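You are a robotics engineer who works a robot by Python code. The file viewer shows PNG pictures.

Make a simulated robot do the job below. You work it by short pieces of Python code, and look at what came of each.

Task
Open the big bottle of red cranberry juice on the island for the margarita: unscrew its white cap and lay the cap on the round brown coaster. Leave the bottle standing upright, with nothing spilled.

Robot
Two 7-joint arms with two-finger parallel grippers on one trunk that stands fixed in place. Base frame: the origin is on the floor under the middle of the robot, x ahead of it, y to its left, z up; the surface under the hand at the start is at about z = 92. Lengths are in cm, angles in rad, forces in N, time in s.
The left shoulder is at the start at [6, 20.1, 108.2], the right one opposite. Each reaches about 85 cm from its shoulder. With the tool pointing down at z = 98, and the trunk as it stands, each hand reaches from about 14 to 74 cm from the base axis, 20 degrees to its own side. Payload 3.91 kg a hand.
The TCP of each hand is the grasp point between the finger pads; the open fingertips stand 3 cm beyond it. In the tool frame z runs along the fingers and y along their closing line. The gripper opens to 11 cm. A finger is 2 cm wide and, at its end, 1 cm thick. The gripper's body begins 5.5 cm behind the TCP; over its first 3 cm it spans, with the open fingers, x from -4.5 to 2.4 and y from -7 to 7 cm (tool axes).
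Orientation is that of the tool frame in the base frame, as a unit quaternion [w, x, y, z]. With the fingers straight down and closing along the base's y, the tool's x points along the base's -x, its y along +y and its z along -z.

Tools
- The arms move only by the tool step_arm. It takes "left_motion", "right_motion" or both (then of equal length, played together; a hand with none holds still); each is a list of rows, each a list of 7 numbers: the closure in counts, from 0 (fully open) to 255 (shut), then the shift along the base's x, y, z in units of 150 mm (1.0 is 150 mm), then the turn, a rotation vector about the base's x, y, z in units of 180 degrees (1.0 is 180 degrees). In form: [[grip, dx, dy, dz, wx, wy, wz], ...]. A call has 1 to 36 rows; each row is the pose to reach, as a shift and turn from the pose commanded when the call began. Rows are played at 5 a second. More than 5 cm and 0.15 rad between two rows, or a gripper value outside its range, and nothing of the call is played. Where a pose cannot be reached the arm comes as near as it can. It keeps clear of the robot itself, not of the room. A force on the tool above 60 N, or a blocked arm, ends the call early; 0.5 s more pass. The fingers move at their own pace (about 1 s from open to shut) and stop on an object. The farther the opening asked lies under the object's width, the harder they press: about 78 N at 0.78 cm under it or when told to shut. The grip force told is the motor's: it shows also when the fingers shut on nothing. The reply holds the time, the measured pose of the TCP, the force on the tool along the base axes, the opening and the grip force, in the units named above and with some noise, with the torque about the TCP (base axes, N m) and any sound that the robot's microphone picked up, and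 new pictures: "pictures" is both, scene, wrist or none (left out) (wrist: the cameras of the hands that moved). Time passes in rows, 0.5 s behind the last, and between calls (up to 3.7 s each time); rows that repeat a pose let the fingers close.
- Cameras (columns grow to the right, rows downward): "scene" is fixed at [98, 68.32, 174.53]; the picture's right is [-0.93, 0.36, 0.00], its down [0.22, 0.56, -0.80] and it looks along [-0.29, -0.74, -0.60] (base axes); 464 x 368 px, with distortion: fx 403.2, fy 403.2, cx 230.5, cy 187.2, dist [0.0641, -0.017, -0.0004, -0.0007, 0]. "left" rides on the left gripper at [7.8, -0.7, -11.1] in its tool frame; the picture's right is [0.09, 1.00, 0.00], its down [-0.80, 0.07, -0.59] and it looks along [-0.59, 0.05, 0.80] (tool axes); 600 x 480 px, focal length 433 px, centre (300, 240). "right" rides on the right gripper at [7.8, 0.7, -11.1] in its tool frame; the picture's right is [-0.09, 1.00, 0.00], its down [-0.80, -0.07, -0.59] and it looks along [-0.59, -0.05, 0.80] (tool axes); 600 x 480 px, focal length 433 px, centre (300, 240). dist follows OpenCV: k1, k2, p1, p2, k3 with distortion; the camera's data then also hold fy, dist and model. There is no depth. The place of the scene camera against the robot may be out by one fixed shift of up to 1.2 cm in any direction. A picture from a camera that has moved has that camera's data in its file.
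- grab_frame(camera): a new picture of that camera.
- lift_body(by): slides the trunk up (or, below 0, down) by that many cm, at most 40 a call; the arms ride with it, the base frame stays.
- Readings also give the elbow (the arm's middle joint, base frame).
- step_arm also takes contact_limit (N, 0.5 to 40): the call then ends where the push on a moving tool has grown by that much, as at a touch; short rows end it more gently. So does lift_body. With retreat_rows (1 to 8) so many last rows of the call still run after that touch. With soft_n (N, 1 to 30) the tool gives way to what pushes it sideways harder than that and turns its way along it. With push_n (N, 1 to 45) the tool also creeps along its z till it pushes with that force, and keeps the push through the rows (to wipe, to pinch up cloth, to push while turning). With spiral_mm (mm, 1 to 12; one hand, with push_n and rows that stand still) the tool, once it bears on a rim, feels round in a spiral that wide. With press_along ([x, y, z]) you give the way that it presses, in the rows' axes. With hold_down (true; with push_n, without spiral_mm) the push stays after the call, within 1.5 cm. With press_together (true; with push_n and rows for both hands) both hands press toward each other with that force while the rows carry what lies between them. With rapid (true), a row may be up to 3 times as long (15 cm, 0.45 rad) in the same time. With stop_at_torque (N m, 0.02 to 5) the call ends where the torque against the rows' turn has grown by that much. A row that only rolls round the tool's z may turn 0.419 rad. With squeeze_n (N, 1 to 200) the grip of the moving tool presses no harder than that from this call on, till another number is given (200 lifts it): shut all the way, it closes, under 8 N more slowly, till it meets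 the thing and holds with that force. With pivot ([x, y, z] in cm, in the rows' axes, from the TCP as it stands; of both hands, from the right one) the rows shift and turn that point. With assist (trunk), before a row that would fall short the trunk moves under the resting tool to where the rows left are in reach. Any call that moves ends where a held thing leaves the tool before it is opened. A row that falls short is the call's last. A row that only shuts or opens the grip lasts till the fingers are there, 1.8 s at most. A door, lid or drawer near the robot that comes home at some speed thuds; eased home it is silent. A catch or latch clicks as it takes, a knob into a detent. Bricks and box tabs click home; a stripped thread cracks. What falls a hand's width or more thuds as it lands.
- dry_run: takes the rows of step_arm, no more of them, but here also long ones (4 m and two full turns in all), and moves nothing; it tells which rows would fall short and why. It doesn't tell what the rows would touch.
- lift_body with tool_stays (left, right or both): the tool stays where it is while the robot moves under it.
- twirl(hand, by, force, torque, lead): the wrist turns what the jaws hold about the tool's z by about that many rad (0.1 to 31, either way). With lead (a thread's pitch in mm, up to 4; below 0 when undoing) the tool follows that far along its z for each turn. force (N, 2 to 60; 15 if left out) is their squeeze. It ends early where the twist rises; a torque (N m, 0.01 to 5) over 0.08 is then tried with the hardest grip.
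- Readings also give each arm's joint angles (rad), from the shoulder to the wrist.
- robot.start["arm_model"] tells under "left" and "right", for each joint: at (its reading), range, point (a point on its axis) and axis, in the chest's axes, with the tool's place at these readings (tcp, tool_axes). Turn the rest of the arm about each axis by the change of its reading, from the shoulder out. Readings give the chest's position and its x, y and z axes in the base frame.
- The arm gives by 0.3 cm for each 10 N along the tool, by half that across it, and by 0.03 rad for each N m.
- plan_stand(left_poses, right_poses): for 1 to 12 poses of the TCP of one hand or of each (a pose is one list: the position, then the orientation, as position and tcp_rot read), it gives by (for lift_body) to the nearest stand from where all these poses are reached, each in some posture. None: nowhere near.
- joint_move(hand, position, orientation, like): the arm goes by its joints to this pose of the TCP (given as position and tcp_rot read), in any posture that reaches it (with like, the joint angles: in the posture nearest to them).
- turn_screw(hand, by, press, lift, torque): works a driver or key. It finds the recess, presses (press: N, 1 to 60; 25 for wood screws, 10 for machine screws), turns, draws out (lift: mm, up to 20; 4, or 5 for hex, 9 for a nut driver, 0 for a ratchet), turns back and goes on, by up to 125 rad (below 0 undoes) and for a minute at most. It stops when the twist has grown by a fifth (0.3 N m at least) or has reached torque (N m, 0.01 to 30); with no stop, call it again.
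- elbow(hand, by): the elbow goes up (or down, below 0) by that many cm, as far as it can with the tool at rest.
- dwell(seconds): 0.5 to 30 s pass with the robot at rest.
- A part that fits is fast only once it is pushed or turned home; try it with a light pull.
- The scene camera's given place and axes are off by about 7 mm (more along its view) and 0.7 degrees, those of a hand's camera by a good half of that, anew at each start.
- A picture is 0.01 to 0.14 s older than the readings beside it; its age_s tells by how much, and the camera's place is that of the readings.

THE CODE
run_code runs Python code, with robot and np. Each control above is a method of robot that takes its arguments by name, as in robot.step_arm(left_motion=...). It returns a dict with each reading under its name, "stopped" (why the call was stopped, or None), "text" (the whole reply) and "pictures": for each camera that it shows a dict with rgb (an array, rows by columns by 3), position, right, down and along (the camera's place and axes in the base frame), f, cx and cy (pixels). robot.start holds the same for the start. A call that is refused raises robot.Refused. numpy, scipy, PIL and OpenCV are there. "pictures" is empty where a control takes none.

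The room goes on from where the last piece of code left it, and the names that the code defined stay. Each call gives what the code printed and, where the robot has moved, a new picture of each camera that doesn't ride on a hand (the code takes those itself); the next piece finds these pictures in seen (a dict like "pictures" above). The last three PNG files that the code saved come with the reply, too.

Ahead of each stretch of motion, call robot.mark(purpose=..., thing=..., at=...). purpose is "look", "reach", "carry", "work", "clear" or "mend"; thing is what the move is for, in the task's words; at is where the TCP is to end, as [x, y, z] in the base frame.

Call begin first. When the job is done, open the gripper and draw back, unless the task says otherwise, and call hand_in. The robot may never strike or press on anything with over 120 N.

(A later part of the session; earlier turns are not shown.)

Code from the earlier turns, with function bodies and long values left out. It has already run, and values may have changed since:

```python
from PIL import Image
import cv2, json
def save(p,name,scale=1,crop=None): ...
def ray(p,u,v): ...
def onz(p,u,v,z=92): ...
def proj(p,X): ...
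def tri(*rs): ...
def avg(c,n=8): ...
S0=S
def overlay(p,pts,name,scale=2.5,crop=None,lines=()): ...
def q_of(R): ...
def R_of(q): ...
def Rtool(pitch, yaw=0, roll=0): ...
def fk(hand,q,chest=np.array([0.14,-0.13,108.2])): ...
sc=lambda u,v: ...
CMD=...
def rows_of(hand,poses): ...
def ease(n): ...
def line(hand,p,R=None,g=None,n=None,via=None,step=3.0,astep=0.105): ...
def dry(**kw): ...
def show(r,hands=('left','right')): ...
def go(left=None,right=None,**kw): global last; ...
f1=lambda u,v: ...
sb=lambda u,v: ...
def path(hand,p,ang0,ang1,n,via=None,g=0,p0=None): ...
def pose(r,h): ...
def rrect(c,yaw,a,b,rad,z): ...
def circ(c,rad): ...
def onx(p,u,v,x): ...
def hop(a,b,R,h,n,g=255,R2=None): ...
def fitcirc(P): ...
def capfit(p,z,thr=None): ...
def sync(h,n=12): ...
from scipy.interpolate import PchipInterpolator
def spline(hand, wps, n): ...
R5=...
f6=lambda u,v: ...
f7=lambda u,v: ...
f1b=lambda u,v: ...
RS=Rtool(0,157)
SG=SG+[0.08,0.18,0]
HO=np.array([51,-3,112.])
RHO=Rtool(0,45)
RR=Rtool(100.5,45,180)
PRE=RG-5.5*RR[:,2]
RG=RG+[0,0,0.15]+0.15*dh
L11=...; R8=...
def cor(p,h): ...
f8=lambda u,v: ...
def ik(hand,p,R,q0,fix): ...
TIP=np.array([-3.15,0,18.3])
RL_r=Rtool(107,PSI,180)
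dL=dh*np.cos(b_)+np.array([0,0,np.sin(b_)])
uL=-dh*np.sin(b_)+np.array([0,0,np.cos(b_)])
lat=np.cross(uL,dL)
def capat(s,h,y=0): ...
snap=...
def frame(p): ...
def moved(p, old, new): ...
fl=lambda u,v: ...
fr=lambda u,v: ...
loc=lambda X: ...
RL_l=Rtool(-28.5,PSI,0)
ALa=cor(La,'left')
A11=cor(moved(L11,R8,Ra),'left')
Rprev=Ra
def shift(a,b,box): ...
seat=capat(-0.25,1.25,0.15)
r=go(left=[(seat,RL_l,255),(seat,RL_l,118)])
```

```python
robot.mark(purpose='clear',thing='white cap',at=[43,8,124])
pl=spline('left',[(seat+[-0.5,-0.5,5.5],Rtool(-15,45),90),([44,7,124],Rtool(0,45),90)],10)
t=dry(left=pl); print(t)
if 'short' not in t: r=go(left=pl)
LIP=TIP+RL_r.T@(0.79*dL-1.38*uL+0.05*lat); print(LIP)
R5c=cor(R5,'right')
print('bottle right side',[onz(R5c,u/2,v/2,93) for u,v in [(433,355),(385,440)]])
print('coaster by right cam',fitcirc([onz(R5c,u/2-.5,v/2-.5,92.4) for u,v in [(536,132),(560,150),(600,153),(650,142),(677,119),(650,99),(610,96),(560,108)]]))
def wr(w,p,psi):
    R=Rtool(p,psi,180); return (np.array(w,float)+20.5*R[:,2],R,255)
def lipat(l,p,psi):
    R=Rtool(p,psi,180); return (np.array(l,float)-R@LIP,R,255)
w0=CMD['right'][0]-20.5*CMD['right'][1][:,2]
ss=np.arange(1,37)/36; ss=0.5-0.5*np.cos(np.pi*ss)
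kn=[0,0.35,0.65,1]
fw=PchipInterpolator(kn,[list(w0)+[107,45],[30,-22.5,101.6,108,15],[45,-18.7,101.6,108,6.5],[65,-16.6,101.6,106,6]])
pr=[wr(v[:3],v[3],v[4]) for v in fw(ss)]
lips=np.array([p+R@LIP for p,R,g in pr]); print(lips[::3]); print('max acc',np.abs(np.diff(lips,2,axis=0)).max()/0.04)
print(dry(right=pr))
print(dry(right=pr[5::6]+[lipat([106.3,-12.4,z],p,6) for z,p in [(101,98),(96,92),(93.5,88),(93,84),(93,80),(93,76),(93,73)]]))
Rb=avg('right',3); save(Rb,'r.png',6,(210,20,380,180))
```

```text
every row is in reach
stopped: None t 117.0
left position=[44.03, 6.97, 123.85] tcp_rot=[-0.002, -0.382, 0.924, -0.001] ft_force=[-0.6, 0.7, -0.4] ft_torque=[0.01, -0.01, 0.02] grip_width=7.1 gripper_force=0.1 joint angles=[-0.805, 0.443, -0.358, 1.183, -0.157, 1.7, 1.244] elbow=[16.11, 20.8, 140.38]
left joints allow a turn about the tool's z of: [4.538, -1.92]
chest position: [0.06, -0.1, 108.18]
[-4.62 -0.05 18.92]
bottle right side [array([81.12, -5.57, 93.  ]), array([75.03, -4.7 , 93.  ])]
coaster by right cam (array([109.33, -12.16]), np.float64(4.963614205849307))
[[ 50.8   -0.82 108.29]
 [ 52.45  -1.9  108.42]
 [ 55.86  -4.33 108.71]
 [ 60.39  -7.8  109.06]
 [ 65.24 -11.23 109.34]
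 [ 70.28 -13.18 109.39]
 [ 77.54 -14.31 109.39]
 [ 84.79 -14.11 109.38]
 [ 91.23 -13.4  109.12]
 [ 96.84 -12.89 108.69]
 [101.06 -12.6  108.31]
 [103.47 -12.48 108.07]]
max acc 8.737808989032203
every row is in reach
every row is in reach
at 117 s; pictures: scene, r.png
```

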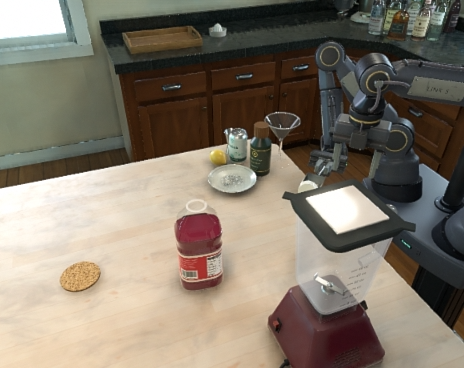

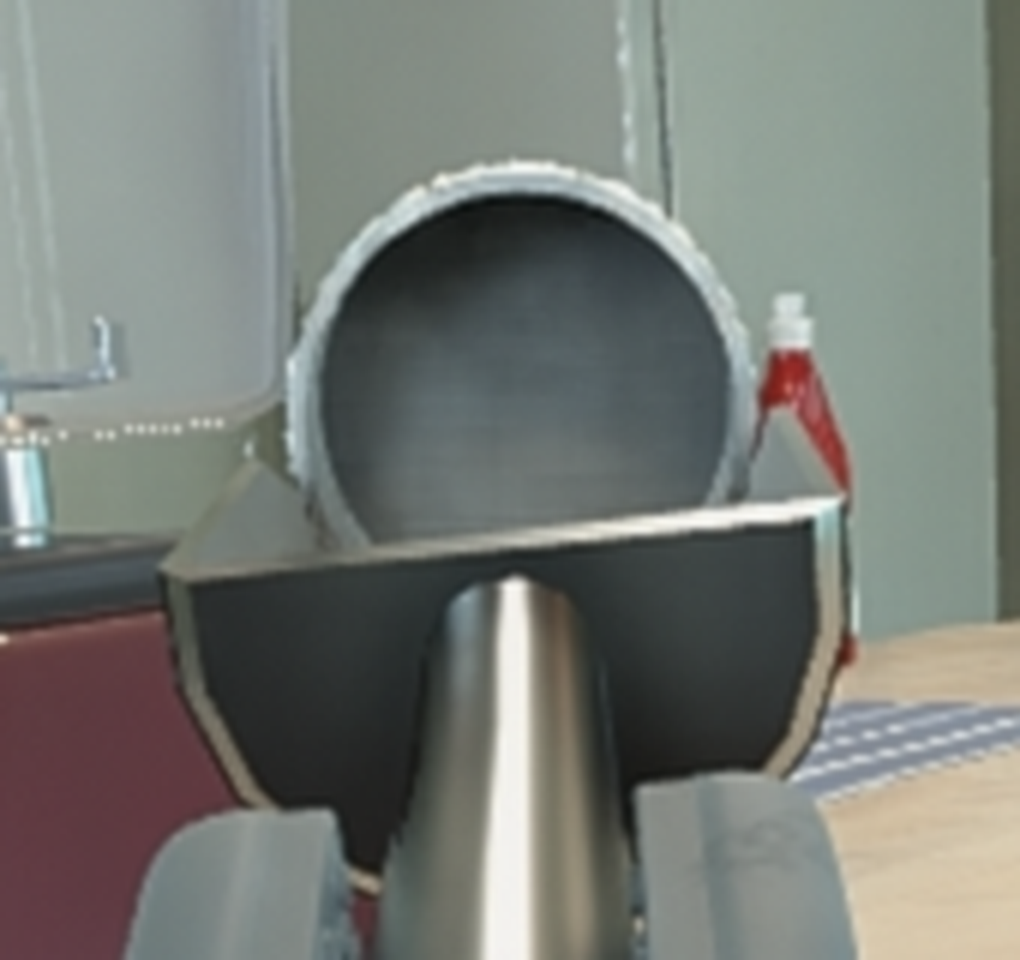

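```python
fw=PchipInterpolator(kn,[list(w0)+[107,45],[30,-22.5,101.6,108,15],[45,-19.3,101.6,108,7.5],[65,-17.5,101.6,105,7.2]])
pr=[wr(v[:3],v[3],v[4]) for v in fw(ss)]
t=dry(right=pr); print(t)
if 'short' not in t:
    robot.mark(purpose='carry',thing='white cap (to the round brown coaster)',at=list(lipat([106.5,-12.4,93],85,7.2)[0]))
    r=go(right=pr)
    def snap2():
        global Ra,Sa
        Ra=avg('right',3); Sa=avg('scene',6); save(Ra,'r.png',3,(130,0,470,280)); save(Sa,'s.png',4.5,(40,160,320,310))
    snap2()
```

```text
every row is in reach
stopped: None t 125.4
right position=[84.44, -14.98, 107.04] tcp_rot=[-0.046, 0.608, 0.036, 0.791] ft_force=[0.3, 0.6, -0.3] ft_torque=[-0.02, 0.06, -0.02] grip_width=1.56 gripper_force=78.1 joint angles=[0.171, 1.314, 0.456, 0.864, -0.476, -0.724, 2.752] elbow=[38.15, -28.2, 114.24]
right joints allow a turn about the tool's z of: [2.967, -6.283]
chest position: [0.23, -0.04, 108.26]
at 125 s; pictures: scene, r.png, s.png
```

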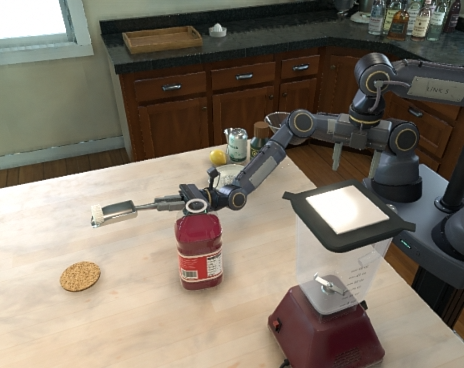

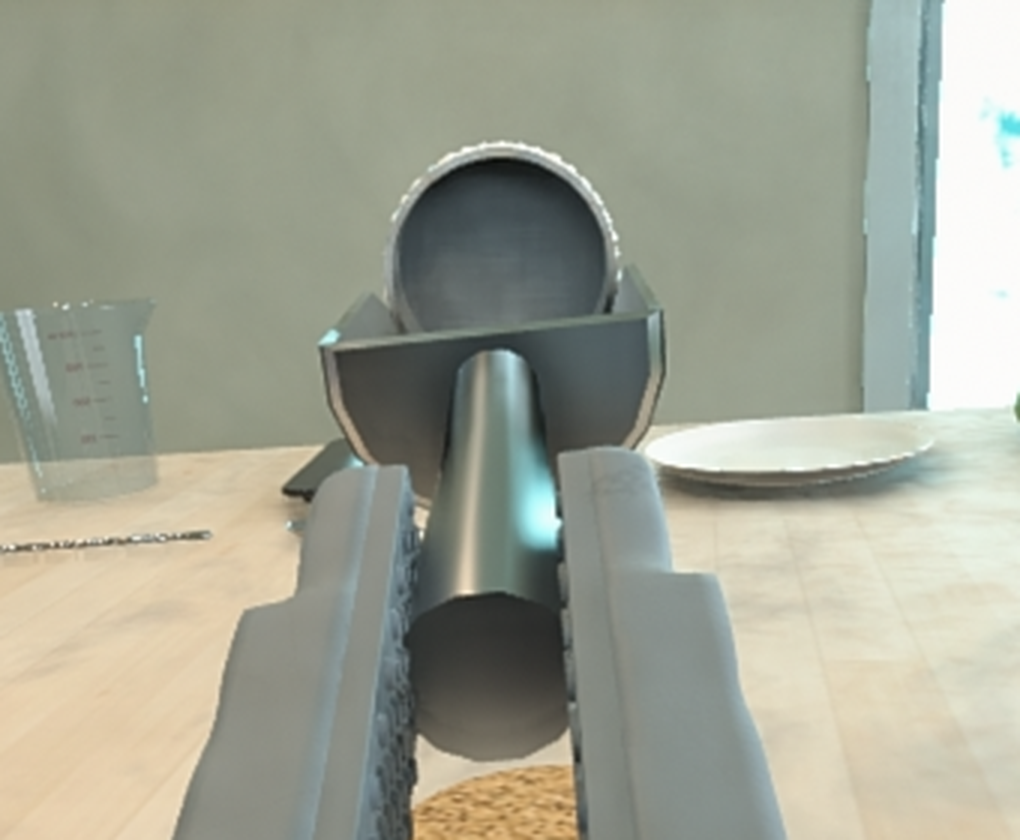

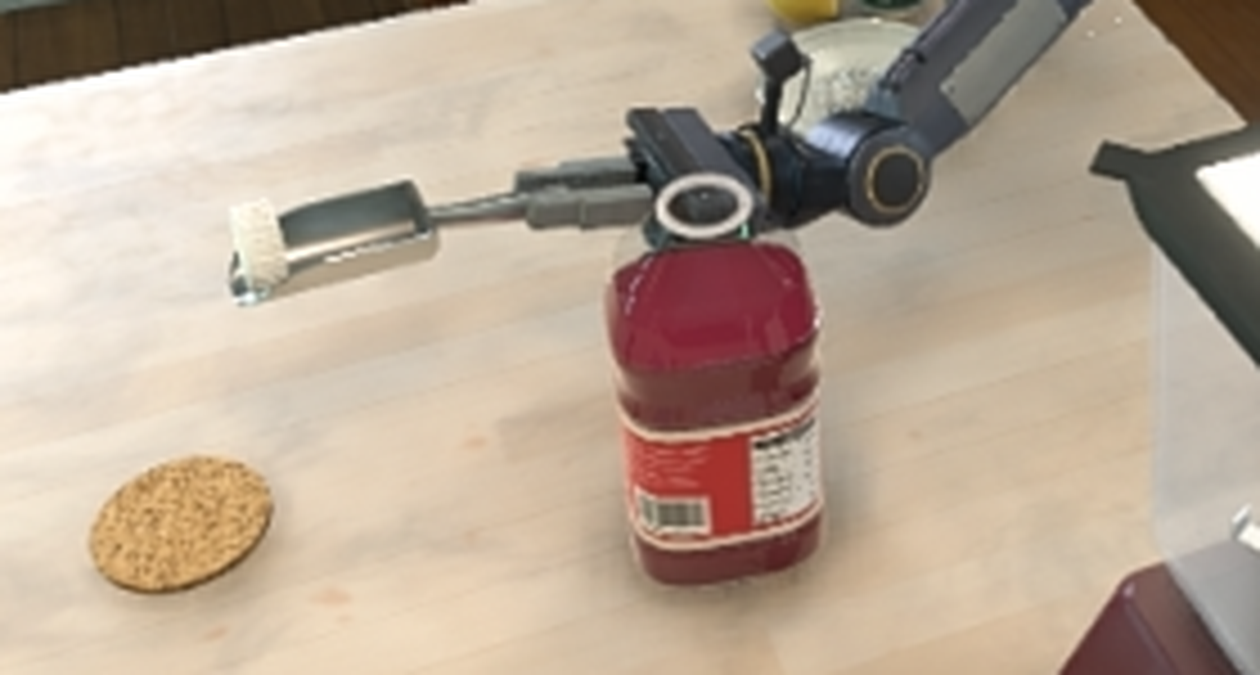

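```python
l0=CMD['right'][0]+CMD['right'][1]@LIP; print(l0)
s_=np.arange(1,17)/16; s_=0.5-0.5*np.cos(np.pi*s_)
l1=np.array([106.2,-12.35,95.8])
pr=[lipat(l0+(l1-l0)*s,105+(93.3-105)*s,7.2) for s in s_]
print('wrist',pr[-1][0]-20.5*pr[-1][1][:,2])
t=dry(right=pr); print(t)
if 'short' not in t:
    r=go(right=pr); snap2()
    overlay(Sa,[l1,[106.2,-12.35,92.45]],'s2.png',10,(50,215,160,300))
```

```text
[103.95 -12.53 107.34]
wrist [ 66.9  -17.36  98.14]
every row is in reach
stopped: None t 129.0
right position=[87.11, -14.92, 99.35] tcp_rot=[-0.046, 0.685, 0.041, 0.726] ft_force=[0.4, 0.3, 0.7] ft_torque=[-0.05, 0.08, 0.01] grip_width=1.56 gripper_force=78.0 joint angles=[0.166, 1.454, 0.501, 0.672, -0.478, -0.482, 2.719] elbow=[39.31, -26.62, 110.05]
right joints allow a turn about the tool's z of: [3.142, -6.283]
chest position: [0.24, -0.03, 108.31]
at 129 s; pictures: scene, r.png, s.png, s2.png
```

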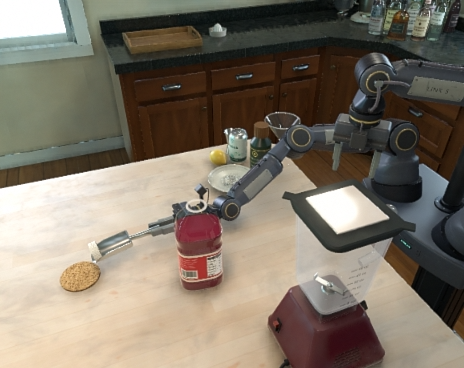

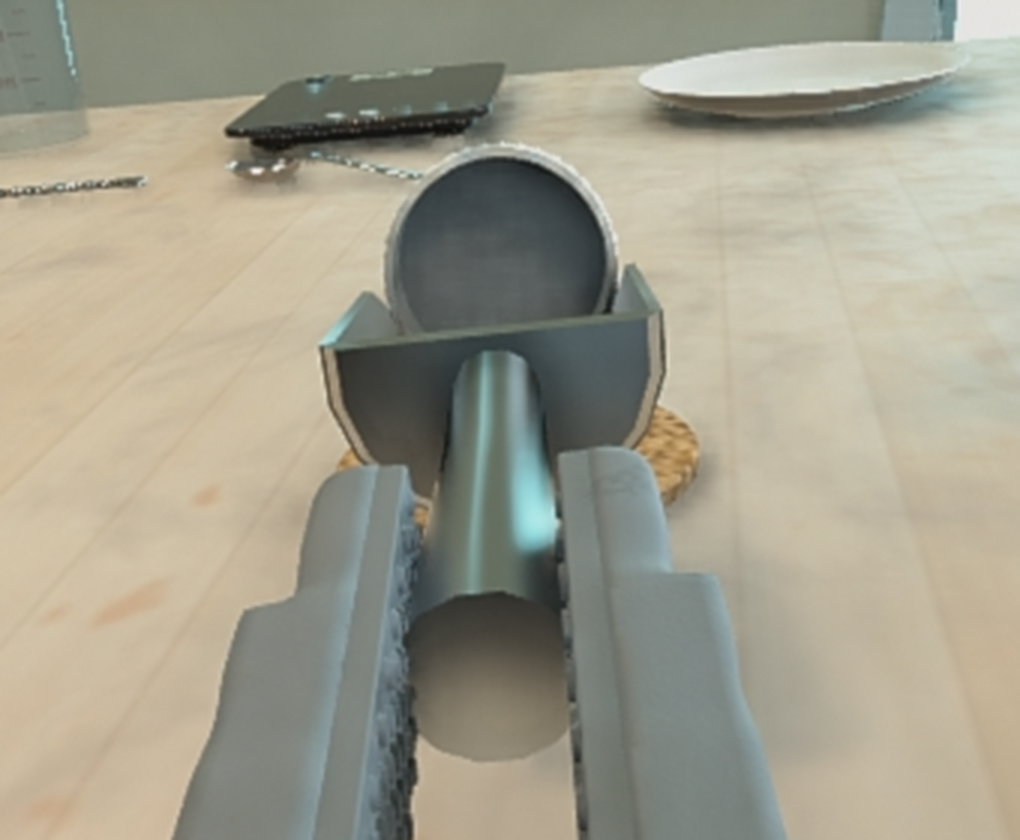

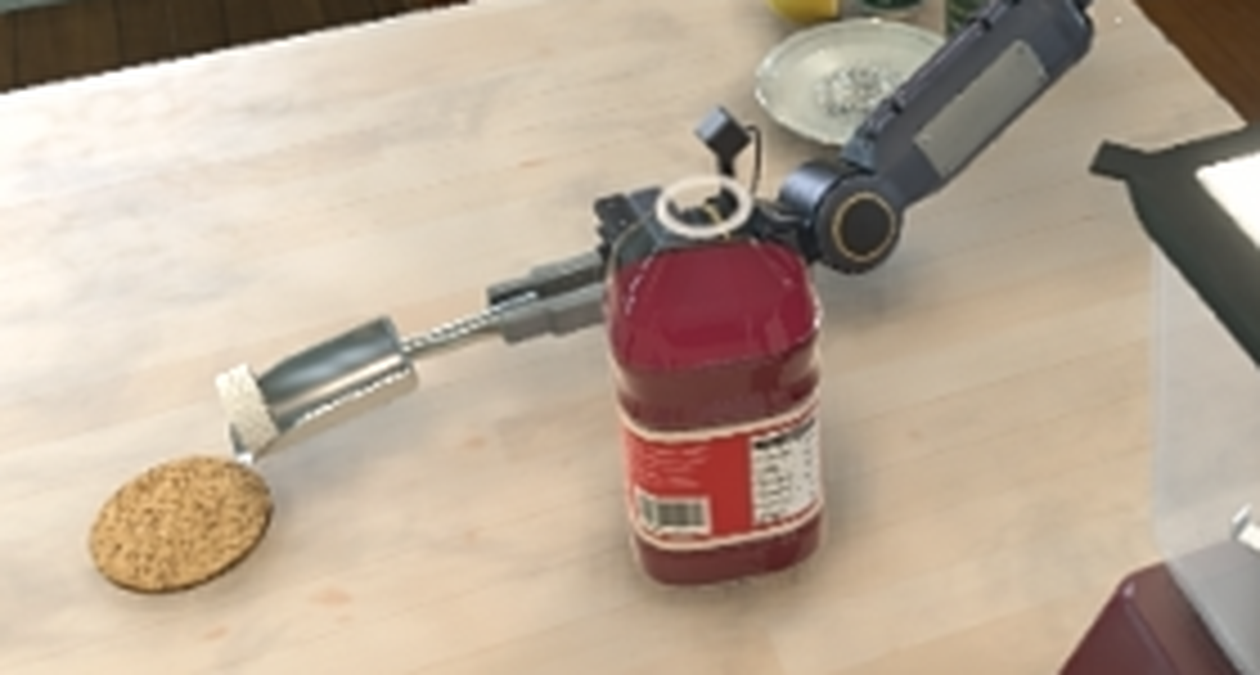

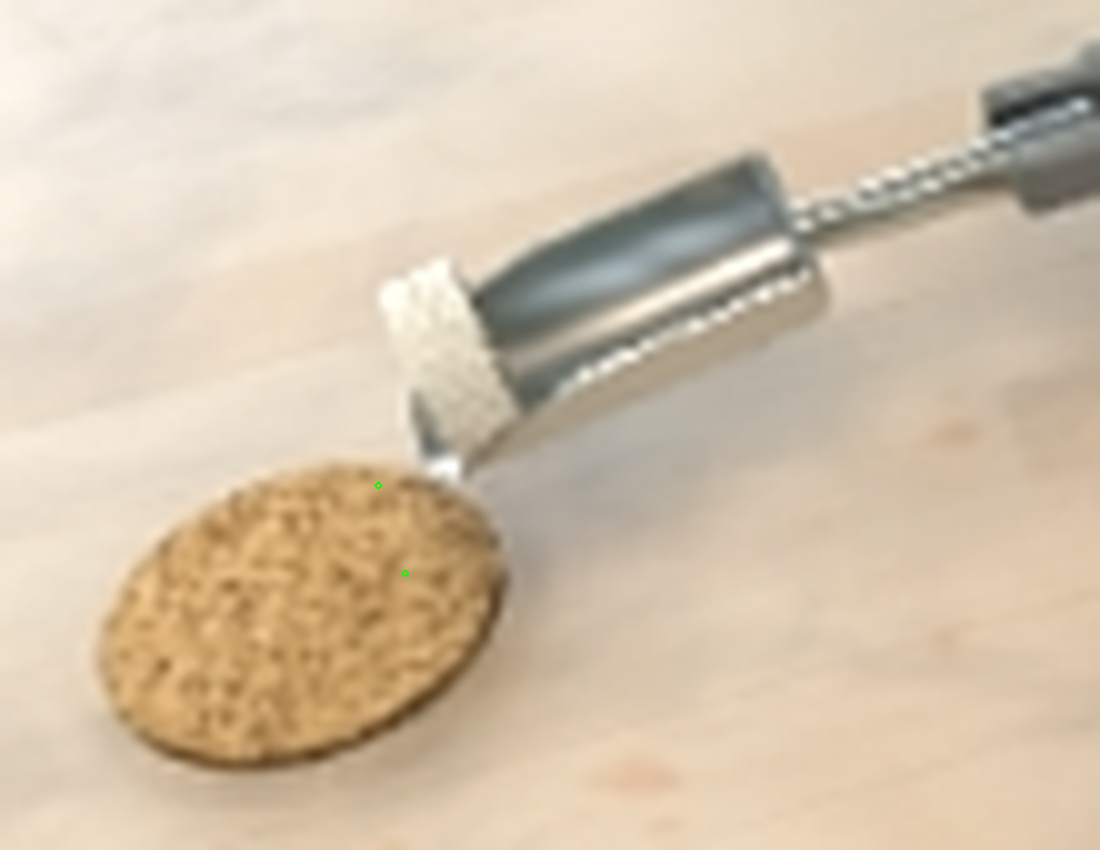

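```python
robot.mark(purpose='carry',thing='white cap (onto the round brown coaster)',at=list(lipat([107.6,-12.1,92.9],84,7.2)[0]))
seq=[(106.5,95.6,93.1),(107.0,95.1,92.5),(107.4,94.5,91.7),(107.6,93.9,90.7),(107.6,93.45,89.8),(107.6,93.15,89),(107.6,93.0,88),(107.6,92.9,87),(107.6,92.9,86),(107.6,92.9,85),(107.6,92.9,84)]
pr=[lipat([x,-12.35+(x-106.2)*0.18,z],p,7.2) for x,z,p in seq]
print([round((p-20.5*R[:,2])[2],1) for p,R,g in pr])
t=dry(right=pr); print(t)
if 'short' not in t:
    r=go(right=pr,contact_limit=5); snap2(); save(Sa,'s2.png',10,(50,215,160,300))
```

```text
[np.float64(98.1), np.float64(98.0), np.float64(97.9), np.float64(98.0), np.float64(98.2), np.float64(98.5), np.float64(99.0), np.float64(99.6), np.float64(100.3), np.float64(100.9), np.float64(101.6)]
every row is in reach
stopped: None t 131.7
right position=[89.46, -14.46, 99.52] tcp_rot=[-0.042, 0.742, 0.047, 0.667] ft_force=[0.2, 0.5, -0.6] ft_torque=[-0.03, 0.03, 0.04] grip_width=1.56 gripper_force=78.1 joint angles=[0.086, 1.484, 0.461, 0.459, -0.264, -0.185, 2.578] elbow=[39.43, -23.72, 110.09]
right joints allow a turn about the tool's z of: [3.142, -6.283]
chest position: [0.24, -0.02, 108.31]
at 132 s; pictures: scene, r.png, s.png, s2.png
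```

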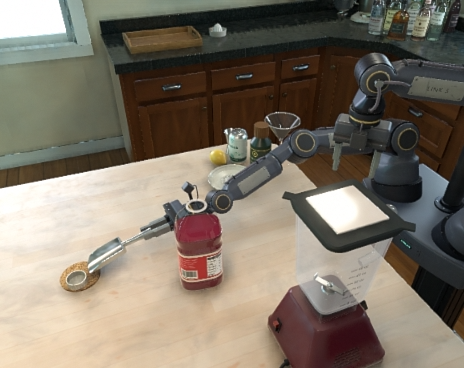

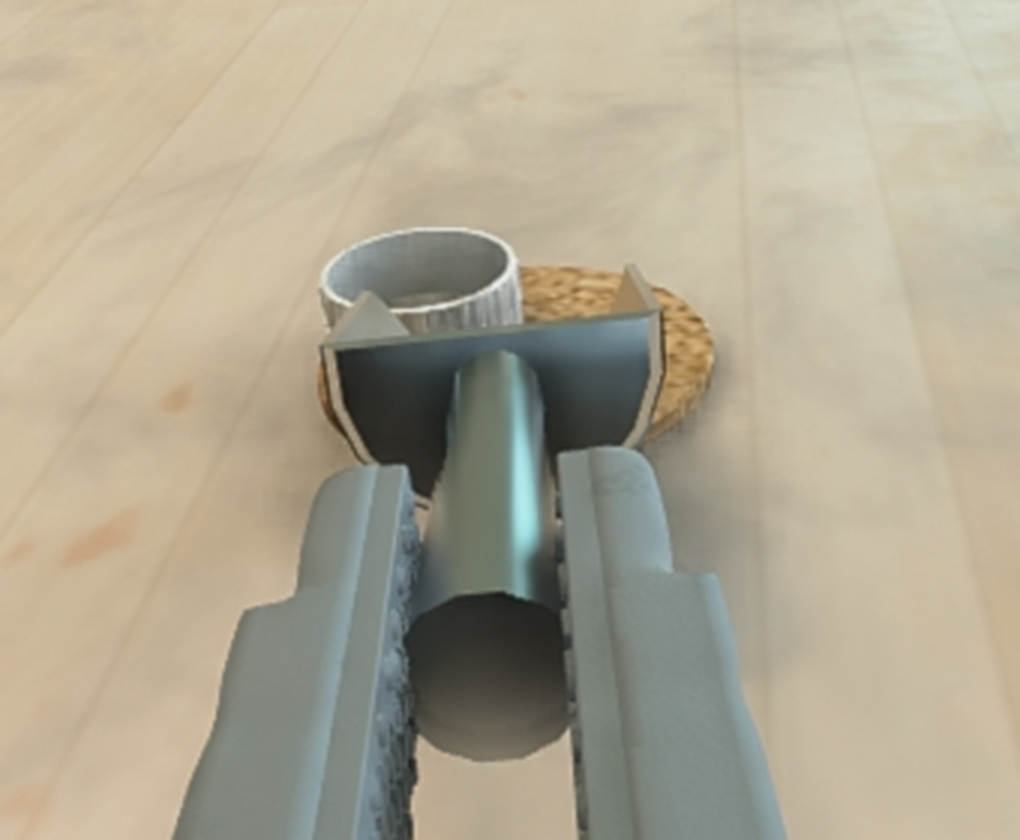

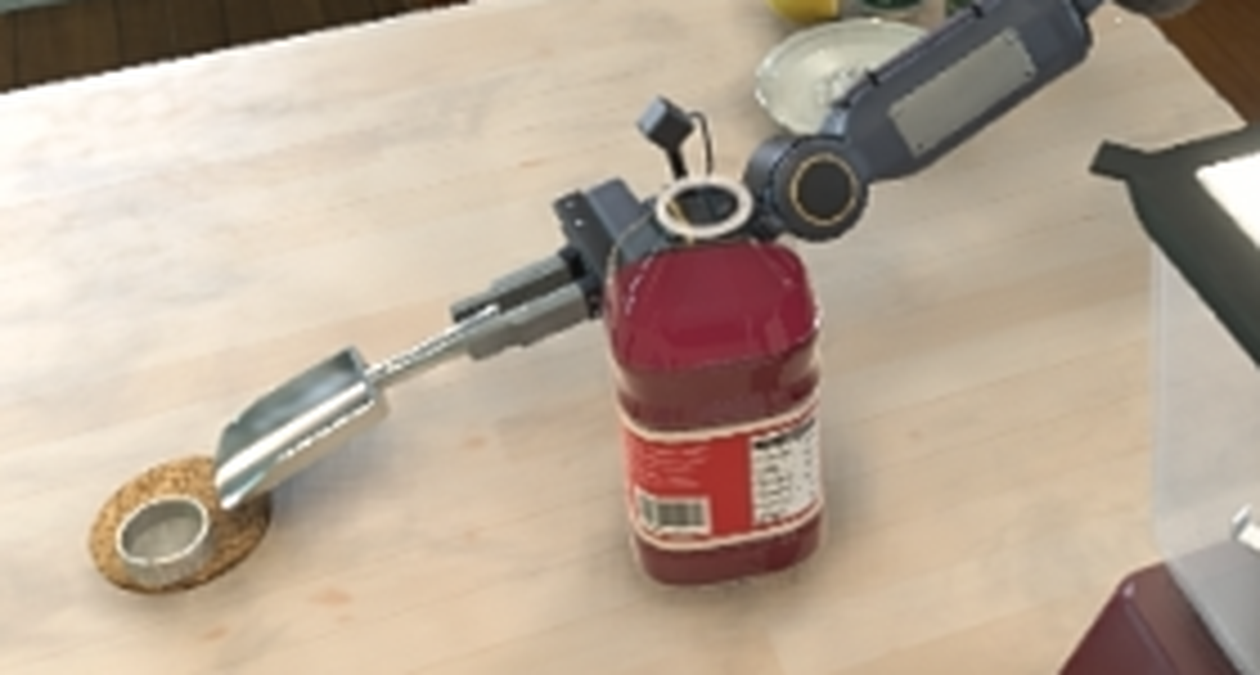

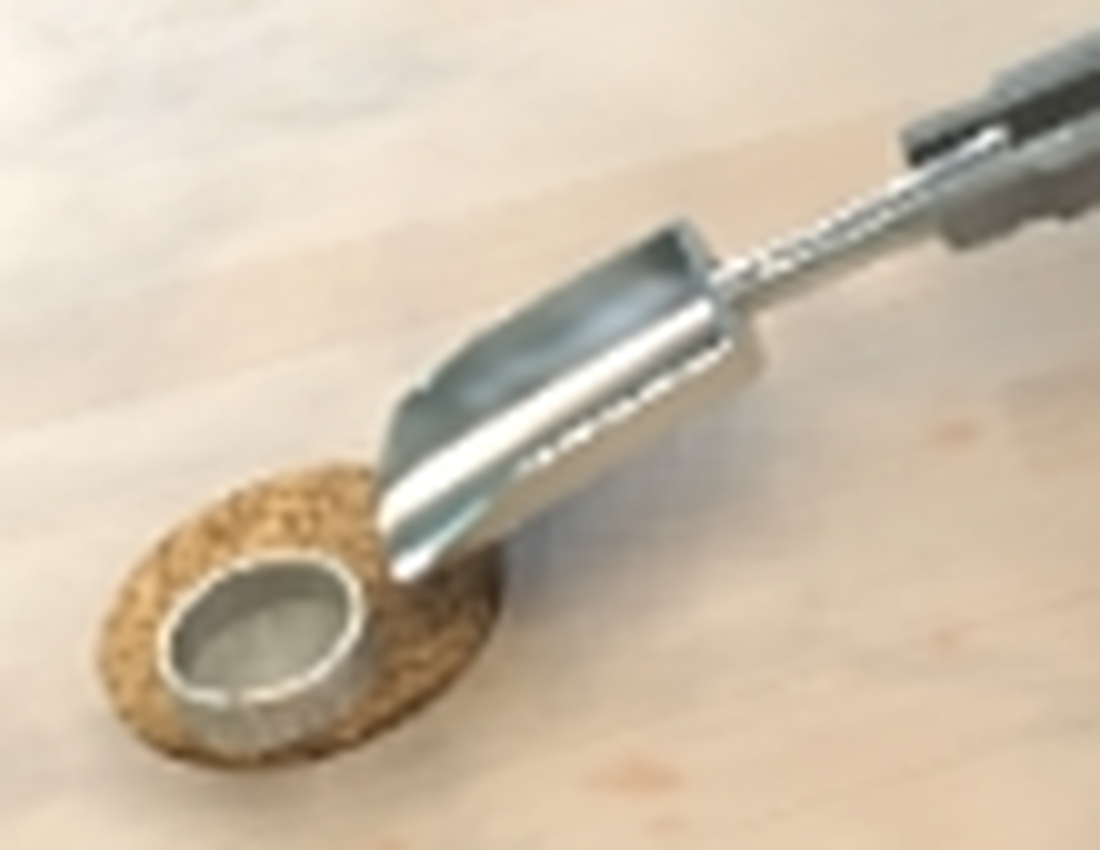

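```python
Sa=avg('scene',10); fs=lambda u,v:(50+u/10-.5,215+v/10-.5)
co=fitcirc([onz(Sa,*fs(*uv),92.4) for uv in [(100,655),(150,735),(250,762),(380,722),(480,630),(503,560),(450,487),(340,464),(220,505),(130,580)]])
ca=fitcirc([onz(Sa,*fs(*uv),94.4) for uv in [(160,655),(190,697),(250,704),(325,672),(366,605),(340,565),(285,553),(215,578),(175,615)]])
print('coaster',co,'cap',ca,'offset',ca[0]-co[0],np.linalg.norm(ca[0]-co[0]))
Rc=cor(Ra,'right'); f3=lambda u,v:(130+u/3-.5,v/3-.5)
print('right cam cap',onz(Rc,*f3(419,270),94.4),'coaster L/R',onz(Rc,*f3(318,380),92.4),onz(Rc,*f3(714,348),92.4))
save(Sa,'s2.png',16,(52,250,112,298))
```

```text
coaster (array([108.74, -12.21]), np.float64(4.890991400455193)) cap (array([109.46,  -9.9 ]), np.float64(2.430855634673837)) offset [0.72 2.31] 2.4215529089424335
right cam cap [110.99  -9.6   94.4 ] coaster L/R [109.01  -6.98  92.4 ] [110.25 -17.16  92.4 ]
at 132 s; pictures: s2.png
```

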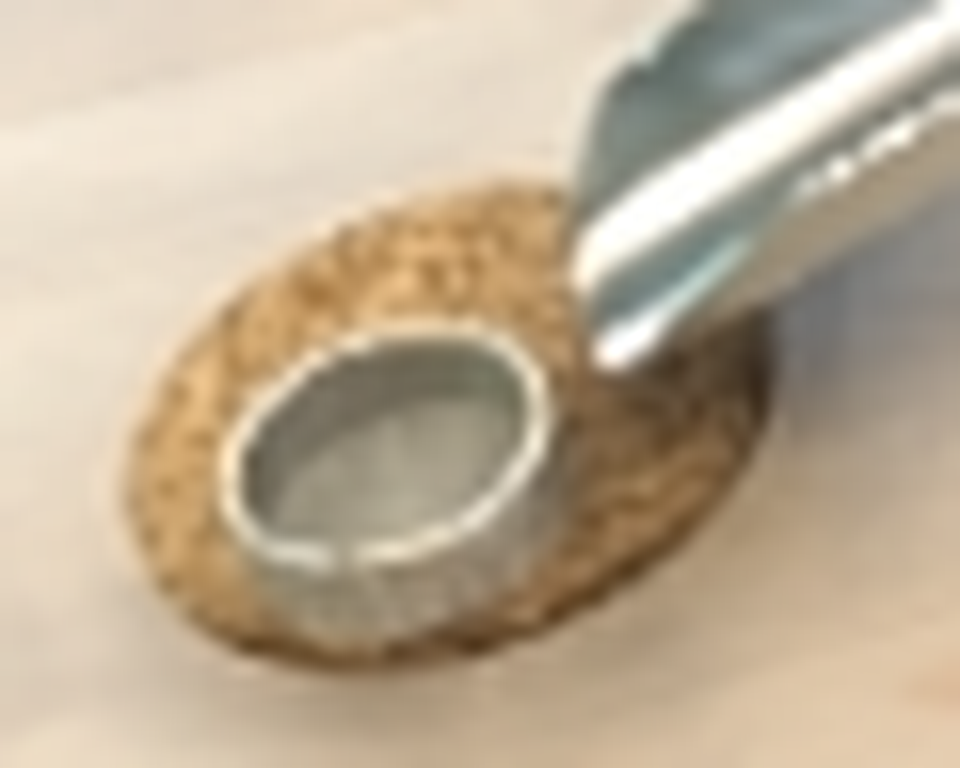

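```python
w0=CMD['right'][0]-20.5*CMD['right'][1][:,2]; wH=RG-20.5*RR[:,2]; print(w0,wH)
fw=PchipInterpolator([0,0.15,1],[list(w0)+[84,7.2],[66.5,-17.5,104,85,7.2],[50,-19.5,113,88,7.2]])
pr=[wr(v[:3],v[3],v[4]) for v in fw(np.clip(ease(10),0,1))]
t=dry(right=pr); print(t)
if 'short' not in t:
    robot.mark(purpose='carry',thing='ice scoop (back to its place)',at=list(RG))
    r=go(right=pr)
    if not r['stopped'] and r['right_elbow'][2]>124:
        fw=PchipInterpolator([0,0.45,1],[[50,-19.5,113,88,7.2],[35,-21.5,111,93,14],list(wH)+[100.5,45]])
        pr=[wr(v[:3],v[3],v[4]) for v in fw(np.clip(ease(16),0,1))]
        pl=line('left',HO+[0,0,7],RHO,150,n=16)
        t=dry(right=pr,left=pl); print(t)
        if 'short' not in t:
            r=go(right=pr,left=pl)
            La=avg('left',3); overlay(cor(La,'left'),[HO+[0,0,-1.8]],'l.png',2,(0,0,600,330)); Ra=avg('right',3)
            print('scoop shift px',shift(R8,Ra,(232,112,356,148)))
```

```text
[ 69.19 -17.   101.61] [ 31.94 -22.06 106.12]
every row is in reach
stopped: None t 134.3
right position=[70.32, -16.9, 112.5] tcp_rot=[-0.039, 0.721, 0.044, 0.691] ft_force=[-0.5, 1.0, -1.7] ft_torque=[-0.04, 0.06, -0.05] grip_width=1.56 gripper_force=78.0 joint angles=[0.237, 0.723, 0.426, 1.658, 0.026, -0.686, 2.492] elbow=[27.8, -33.96, 130.1]
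right joints allow a turn about the tool's z of: [2.793, -6.283]
chest position: [0.19, -0.05, 108.29]
every row is in reach
stopped: None t 138.5
left position=[50.89, -3.05, 118.91] tcp_rot=[-0.002, -0.382, 0.924, -0.001] ft_force=[-0.4, -0.7, 0.1] ft_torque=[-0.01, -0.02, 0.0] grip_width=4.69 gripper_force=0.1 joint angles=[-0.771, 0.81, -0.349, 0.848, -0.052, 1.686, 1.288] elbow=[23.56, 11.96, 135.93]
right position=[46.2, -7.95, 109.72] tcp_rot=[-0.292, 0.591, 0.245, 0.711] ft_force=[0.8, 0.0, -1.0] ft_torque=[-0.06, 0.08, 0.01] grip_width=1.56 gripper_force=77.9 joint angles=[0.555, 0.613, 0.532, 2.334, -0.946, -1.112, 2.918] elbow=[22.43, -39.12, 130.68]
left joints allow a turn about the tool's z of: [4.538, -1.92]
right joints allow a turn about the tool's z of: [2.793, -6.283]
chest position: [0.34, -0.21, 108.21]
scoop shift px [0.41 0.1 ]
at 139 s; pictures: scene, l.png
```

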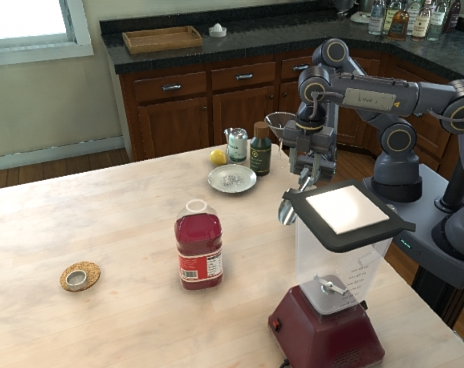

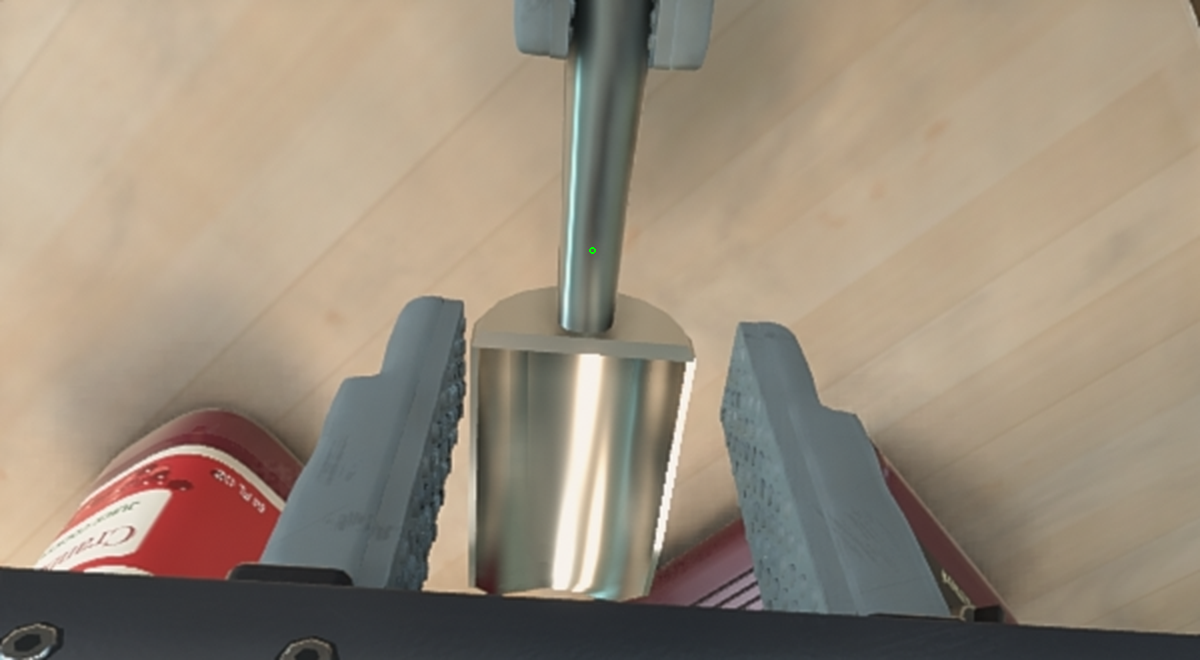

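```python
HO2=HO+[0.08,-0.1,-0.15]
robot.mark(purpose='reach',thing='ice scoop (back to its place)',at=list(HO2))
pl=line('left',HO2,g=170,n=5)+[(HO2,RHO,255)]
t=dry(left=pl); print(t)
if 'short' not in t:
    r=go(left=pl,squeeze_n=50); show(r,['right'])
    La=avg('left',3); save(La,'l.png',2,(0,0,600,330))
    if not r['stopped'] and 1.3<r['left_grip_width']<1.8 and r['left_gripper_force']>35:
        robot.mark(purpose='clear',thing='ice scoop',at=list(PRE))
        r=go(right=[(RG,RR,120)])
```

```text
every row is in reach
stopped: None t 141.2
left position=[51.06, -3.11, 111.83] tcp_rot=[-0.002, -0.381, 0.925, 0.002] ft_force=[-1.4, 2.8, 0.5] ft_torque=[0.01, -0.02, -0.12] grip_width=1.53 gripper_force=44.5 joint angles=[-0.764, 0.817, -0.347, 1.063, -0.056, 1.468, 1.292] elbow=[23.7, 12.08, 135.93]
left joints allow a turn about the tool's z of: [4.712, -2.094]
chest position: [0.34, -0.2, 108.21]
stopped: None t 141.2
right position=[46.24, -7.98, 109.7] tcp_rot=[-0.287, 0.594, 0.241, 0.712] ft_force=[1.9, -2.9, -0.9] ft_torque=[-0.03, 0.1, -0.09] grip_width=1.56 gripper_force=77.7 joint angles=[0.553, 0.613, 0.532, 2.335, -0.939, -1.112, 2.916] elbow=[22.43, -39.12, 130.68]
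left joints allow a turn about the tool's z of: [4.712, -2.094]
chest position: [0.34, -0.2, 108.21]
stopped: None t 142.4
right position=[46.11, -7.92, 109.82] tcp_rot=[-0.292, 0.594, 0.243, 0.709] ft_force=[-0.3, 0.0, -0.4] ft_torque=[-0.02, 0.03, 0.01] grip_width=5.86 gripper_force=0.0 joint angles=[0.555, 0.614, 0.534, 2.335, -0.944, -1.108, 2.922] elbow=[22.64, -39.42, 130.63]
right joints allow a turn about the tool's z of: [2.793, -6.283]
chest position: [0.34, -0.21, 108.21]
at 142 s; pictures: scene, l.png
```

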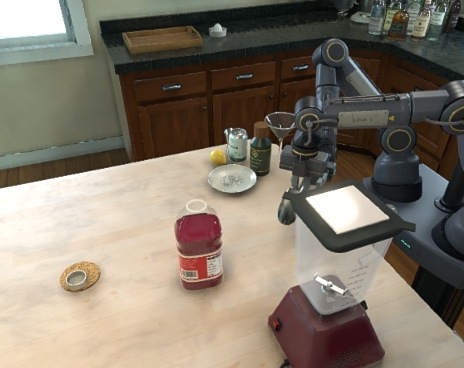

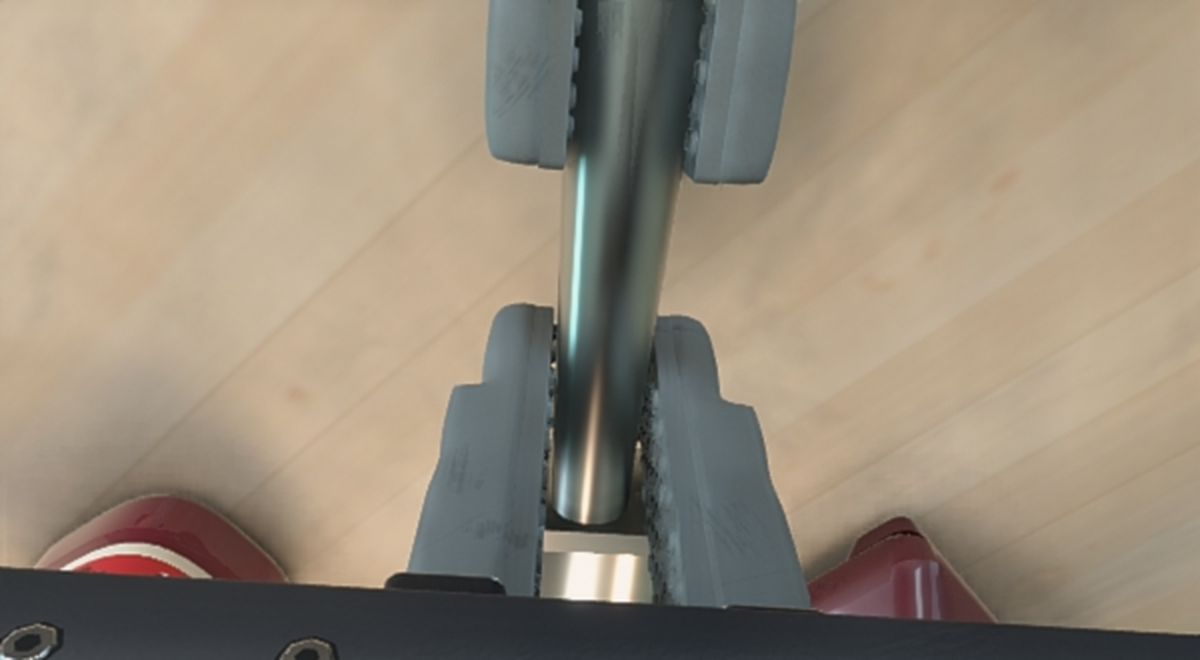

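```python
pl=[(HO2,RHO,255)]*3+spline('left',[([39,8,112],Rtool(0,92),255),([36.5,33,110],Rtool(0,130),255),([42,48,103],Rtool(0,152),255),(SG+[0,0,1.5],RS,255)],27)
pr=spline('right',[(PRE,RR,0),([48,-16,119],Rtool(75,12,180),0)],16); pr+=[pr[-1]]*14
t=dry(left=pl,right=pr); print(t)
if 'short' not in t:
    robot.mark(purpose='carry',thing='ice scoop (back to its place)',at=list(SG))
    r=go(left=pl,right=pr)
    if not r['stopped']:
        r=go(left=[(SG+[0,0,d],RS,255) for d in (1.0,0.6,0.3,0.1,-0.05)],contact_limit=3)
    La=avg('left',3); save(La,'l.png',2,(0,0,600,330)); Ra=avg('right',3); save(Ra,'r.png',2,(0,0,600,330))
```

```text
every row is in reach
stopped: None t 149.7
left position=[43.92, 50.0, 96.81] tcp_rot=[-0.001, 0.98, -0.199, 0.002] ft_force=[-0.5, 0.2, -1.4] ft_torque=[-0.01, 0.0, -0.02] grip_width=1.53 gripper_force=44.2 joint angles=[0.005, 0.649, -0.923, 1.442, 0.298, 1.026, 1.864] elbow=[26.69, 29.24, 133.54]
right position=[47.88, -15.97, 119.16] tcp_rot=[-0.061, 0.789, 0.082, 0.606] ft_force=[-0.6, -0.2, 0.9] ft_torque=[-0.01, -0.01, 0.01] grip_width=10.97 gripper_force=0.0 joint angles=[1.906, 0.108, 2.213, 2.271, 0.613, -0.4, 2.185] elbow=[4.67, -34.9, 138.53]
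left joints allow a turn about the tool's z of: [5.411, -1.571]
right joints allow a turn about the tool's z of: [2.618, -5.236]
chest position: [0.16, 0.03, 108.22]
stopped: None t 151.1
left position=[43.8, 50.07, 95.33] tcp_rot=[-0.001, 0.98, -0.199, 0.002] ft_force=[1.4, -0.5, -0.3] ft_torque=[0.08, 0.07, -0.03] grip_width=1.53 gripper_force=44.7 joint angles=[0.024, 0.67, -0.909, 1.452, 0.312, 0.995, 1.854] elbow=[27.16, 29.81, 133.03]
left joints allow a turn about the tool's z of: [5.411, -1.571]
chest position: [0.16, 0.04, 108.22]
at 151 s; pictures: scene, l.png, r.png
```

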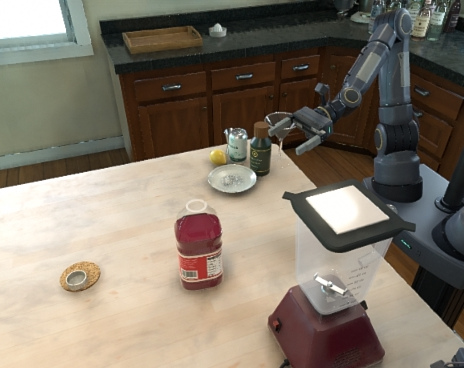

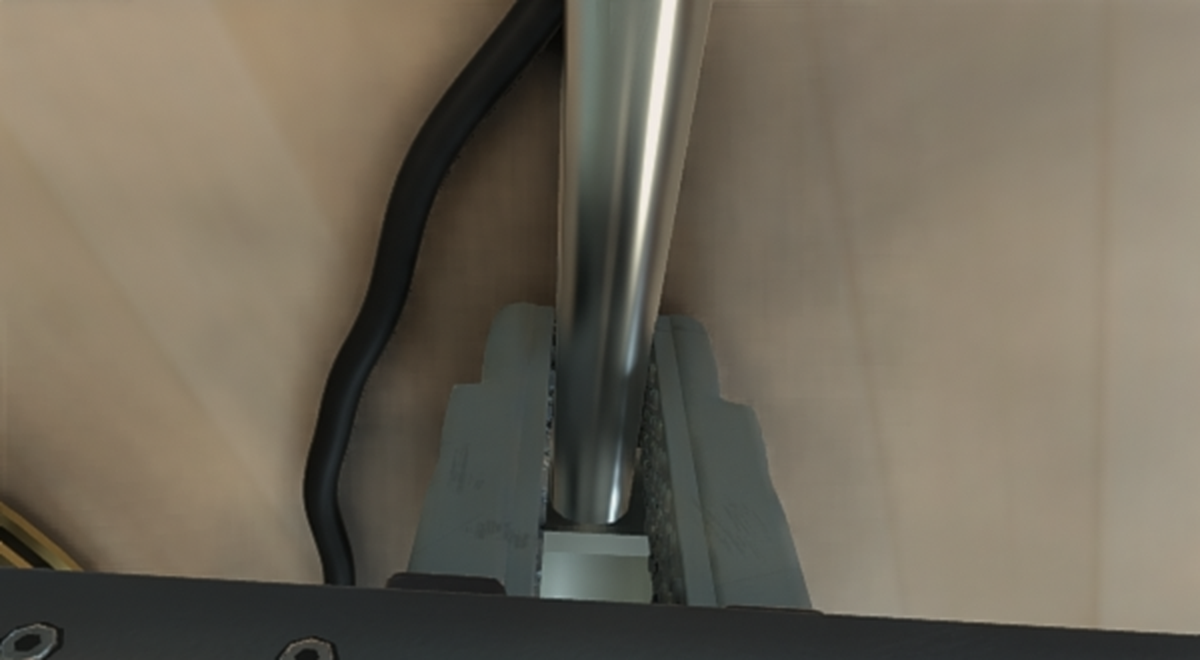

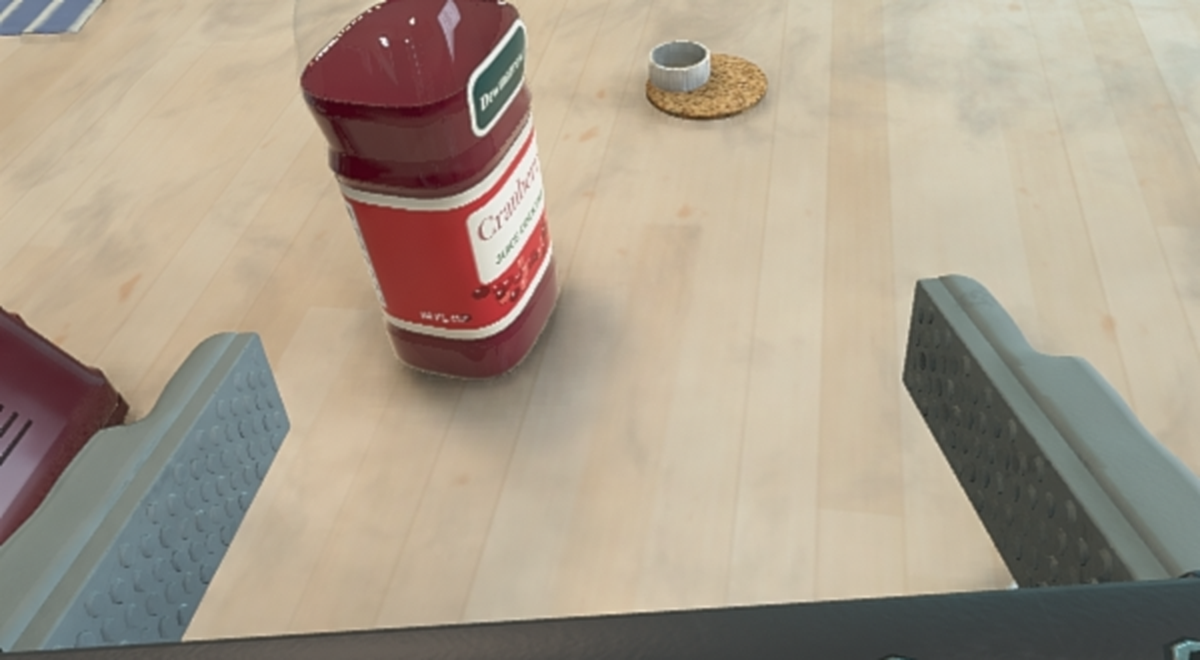

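```python
robot.mark(purpose='clear',thing='ice scoop',at=[43,49,113])
g=CMD['left'][0].copy()
pl=[(g,RS,172)]+spline('left',[(g+[0,0,5],RS,172),([43,49,113],RS,0)],8)
t=dry(left=pl); print(t)
if 'short' not in t: r=go(left=pl)
La=avg('left',4); overlay(La,[[42.75,53.3,94.6],[40.7,48.5,94.6],[32.6,54.7,92.5]],'l.png',2,(0,0,600,330))
Sa=avg('scene',8)
im=np.concatenate([S0['rgb'][90:368,40:430],Sa['rgb'][90:368,40:430]],1).astype(np.uint8)
Image.fromarray(im).resize((1560,556),Image.LANCZOS).save('s.png')
```

```text
every row is in reach
stopped: None t 153.9
left position=[43.05, 48.9, 113.03] tcp_rot=[-0.001, 0.98, -0.198, 0.002] ft_force=[0.5, 0.9, 0.0] ft_torque=[-0.02, -0.02, 0.04] grip_width=10.95 gripper_force=0.1 joint angles=[-0.208, 0.436, -1.044, 1.236, 0.124, 1.421, 1.995] elbow=[19.81, 28.08, 138.0]
left joints allow a turn about the tool's z of: [5.236, -1.571]
chest position: [0.14, 0.02, 108.22]
at 154 s; pictures: scene, l.png, s.png
```

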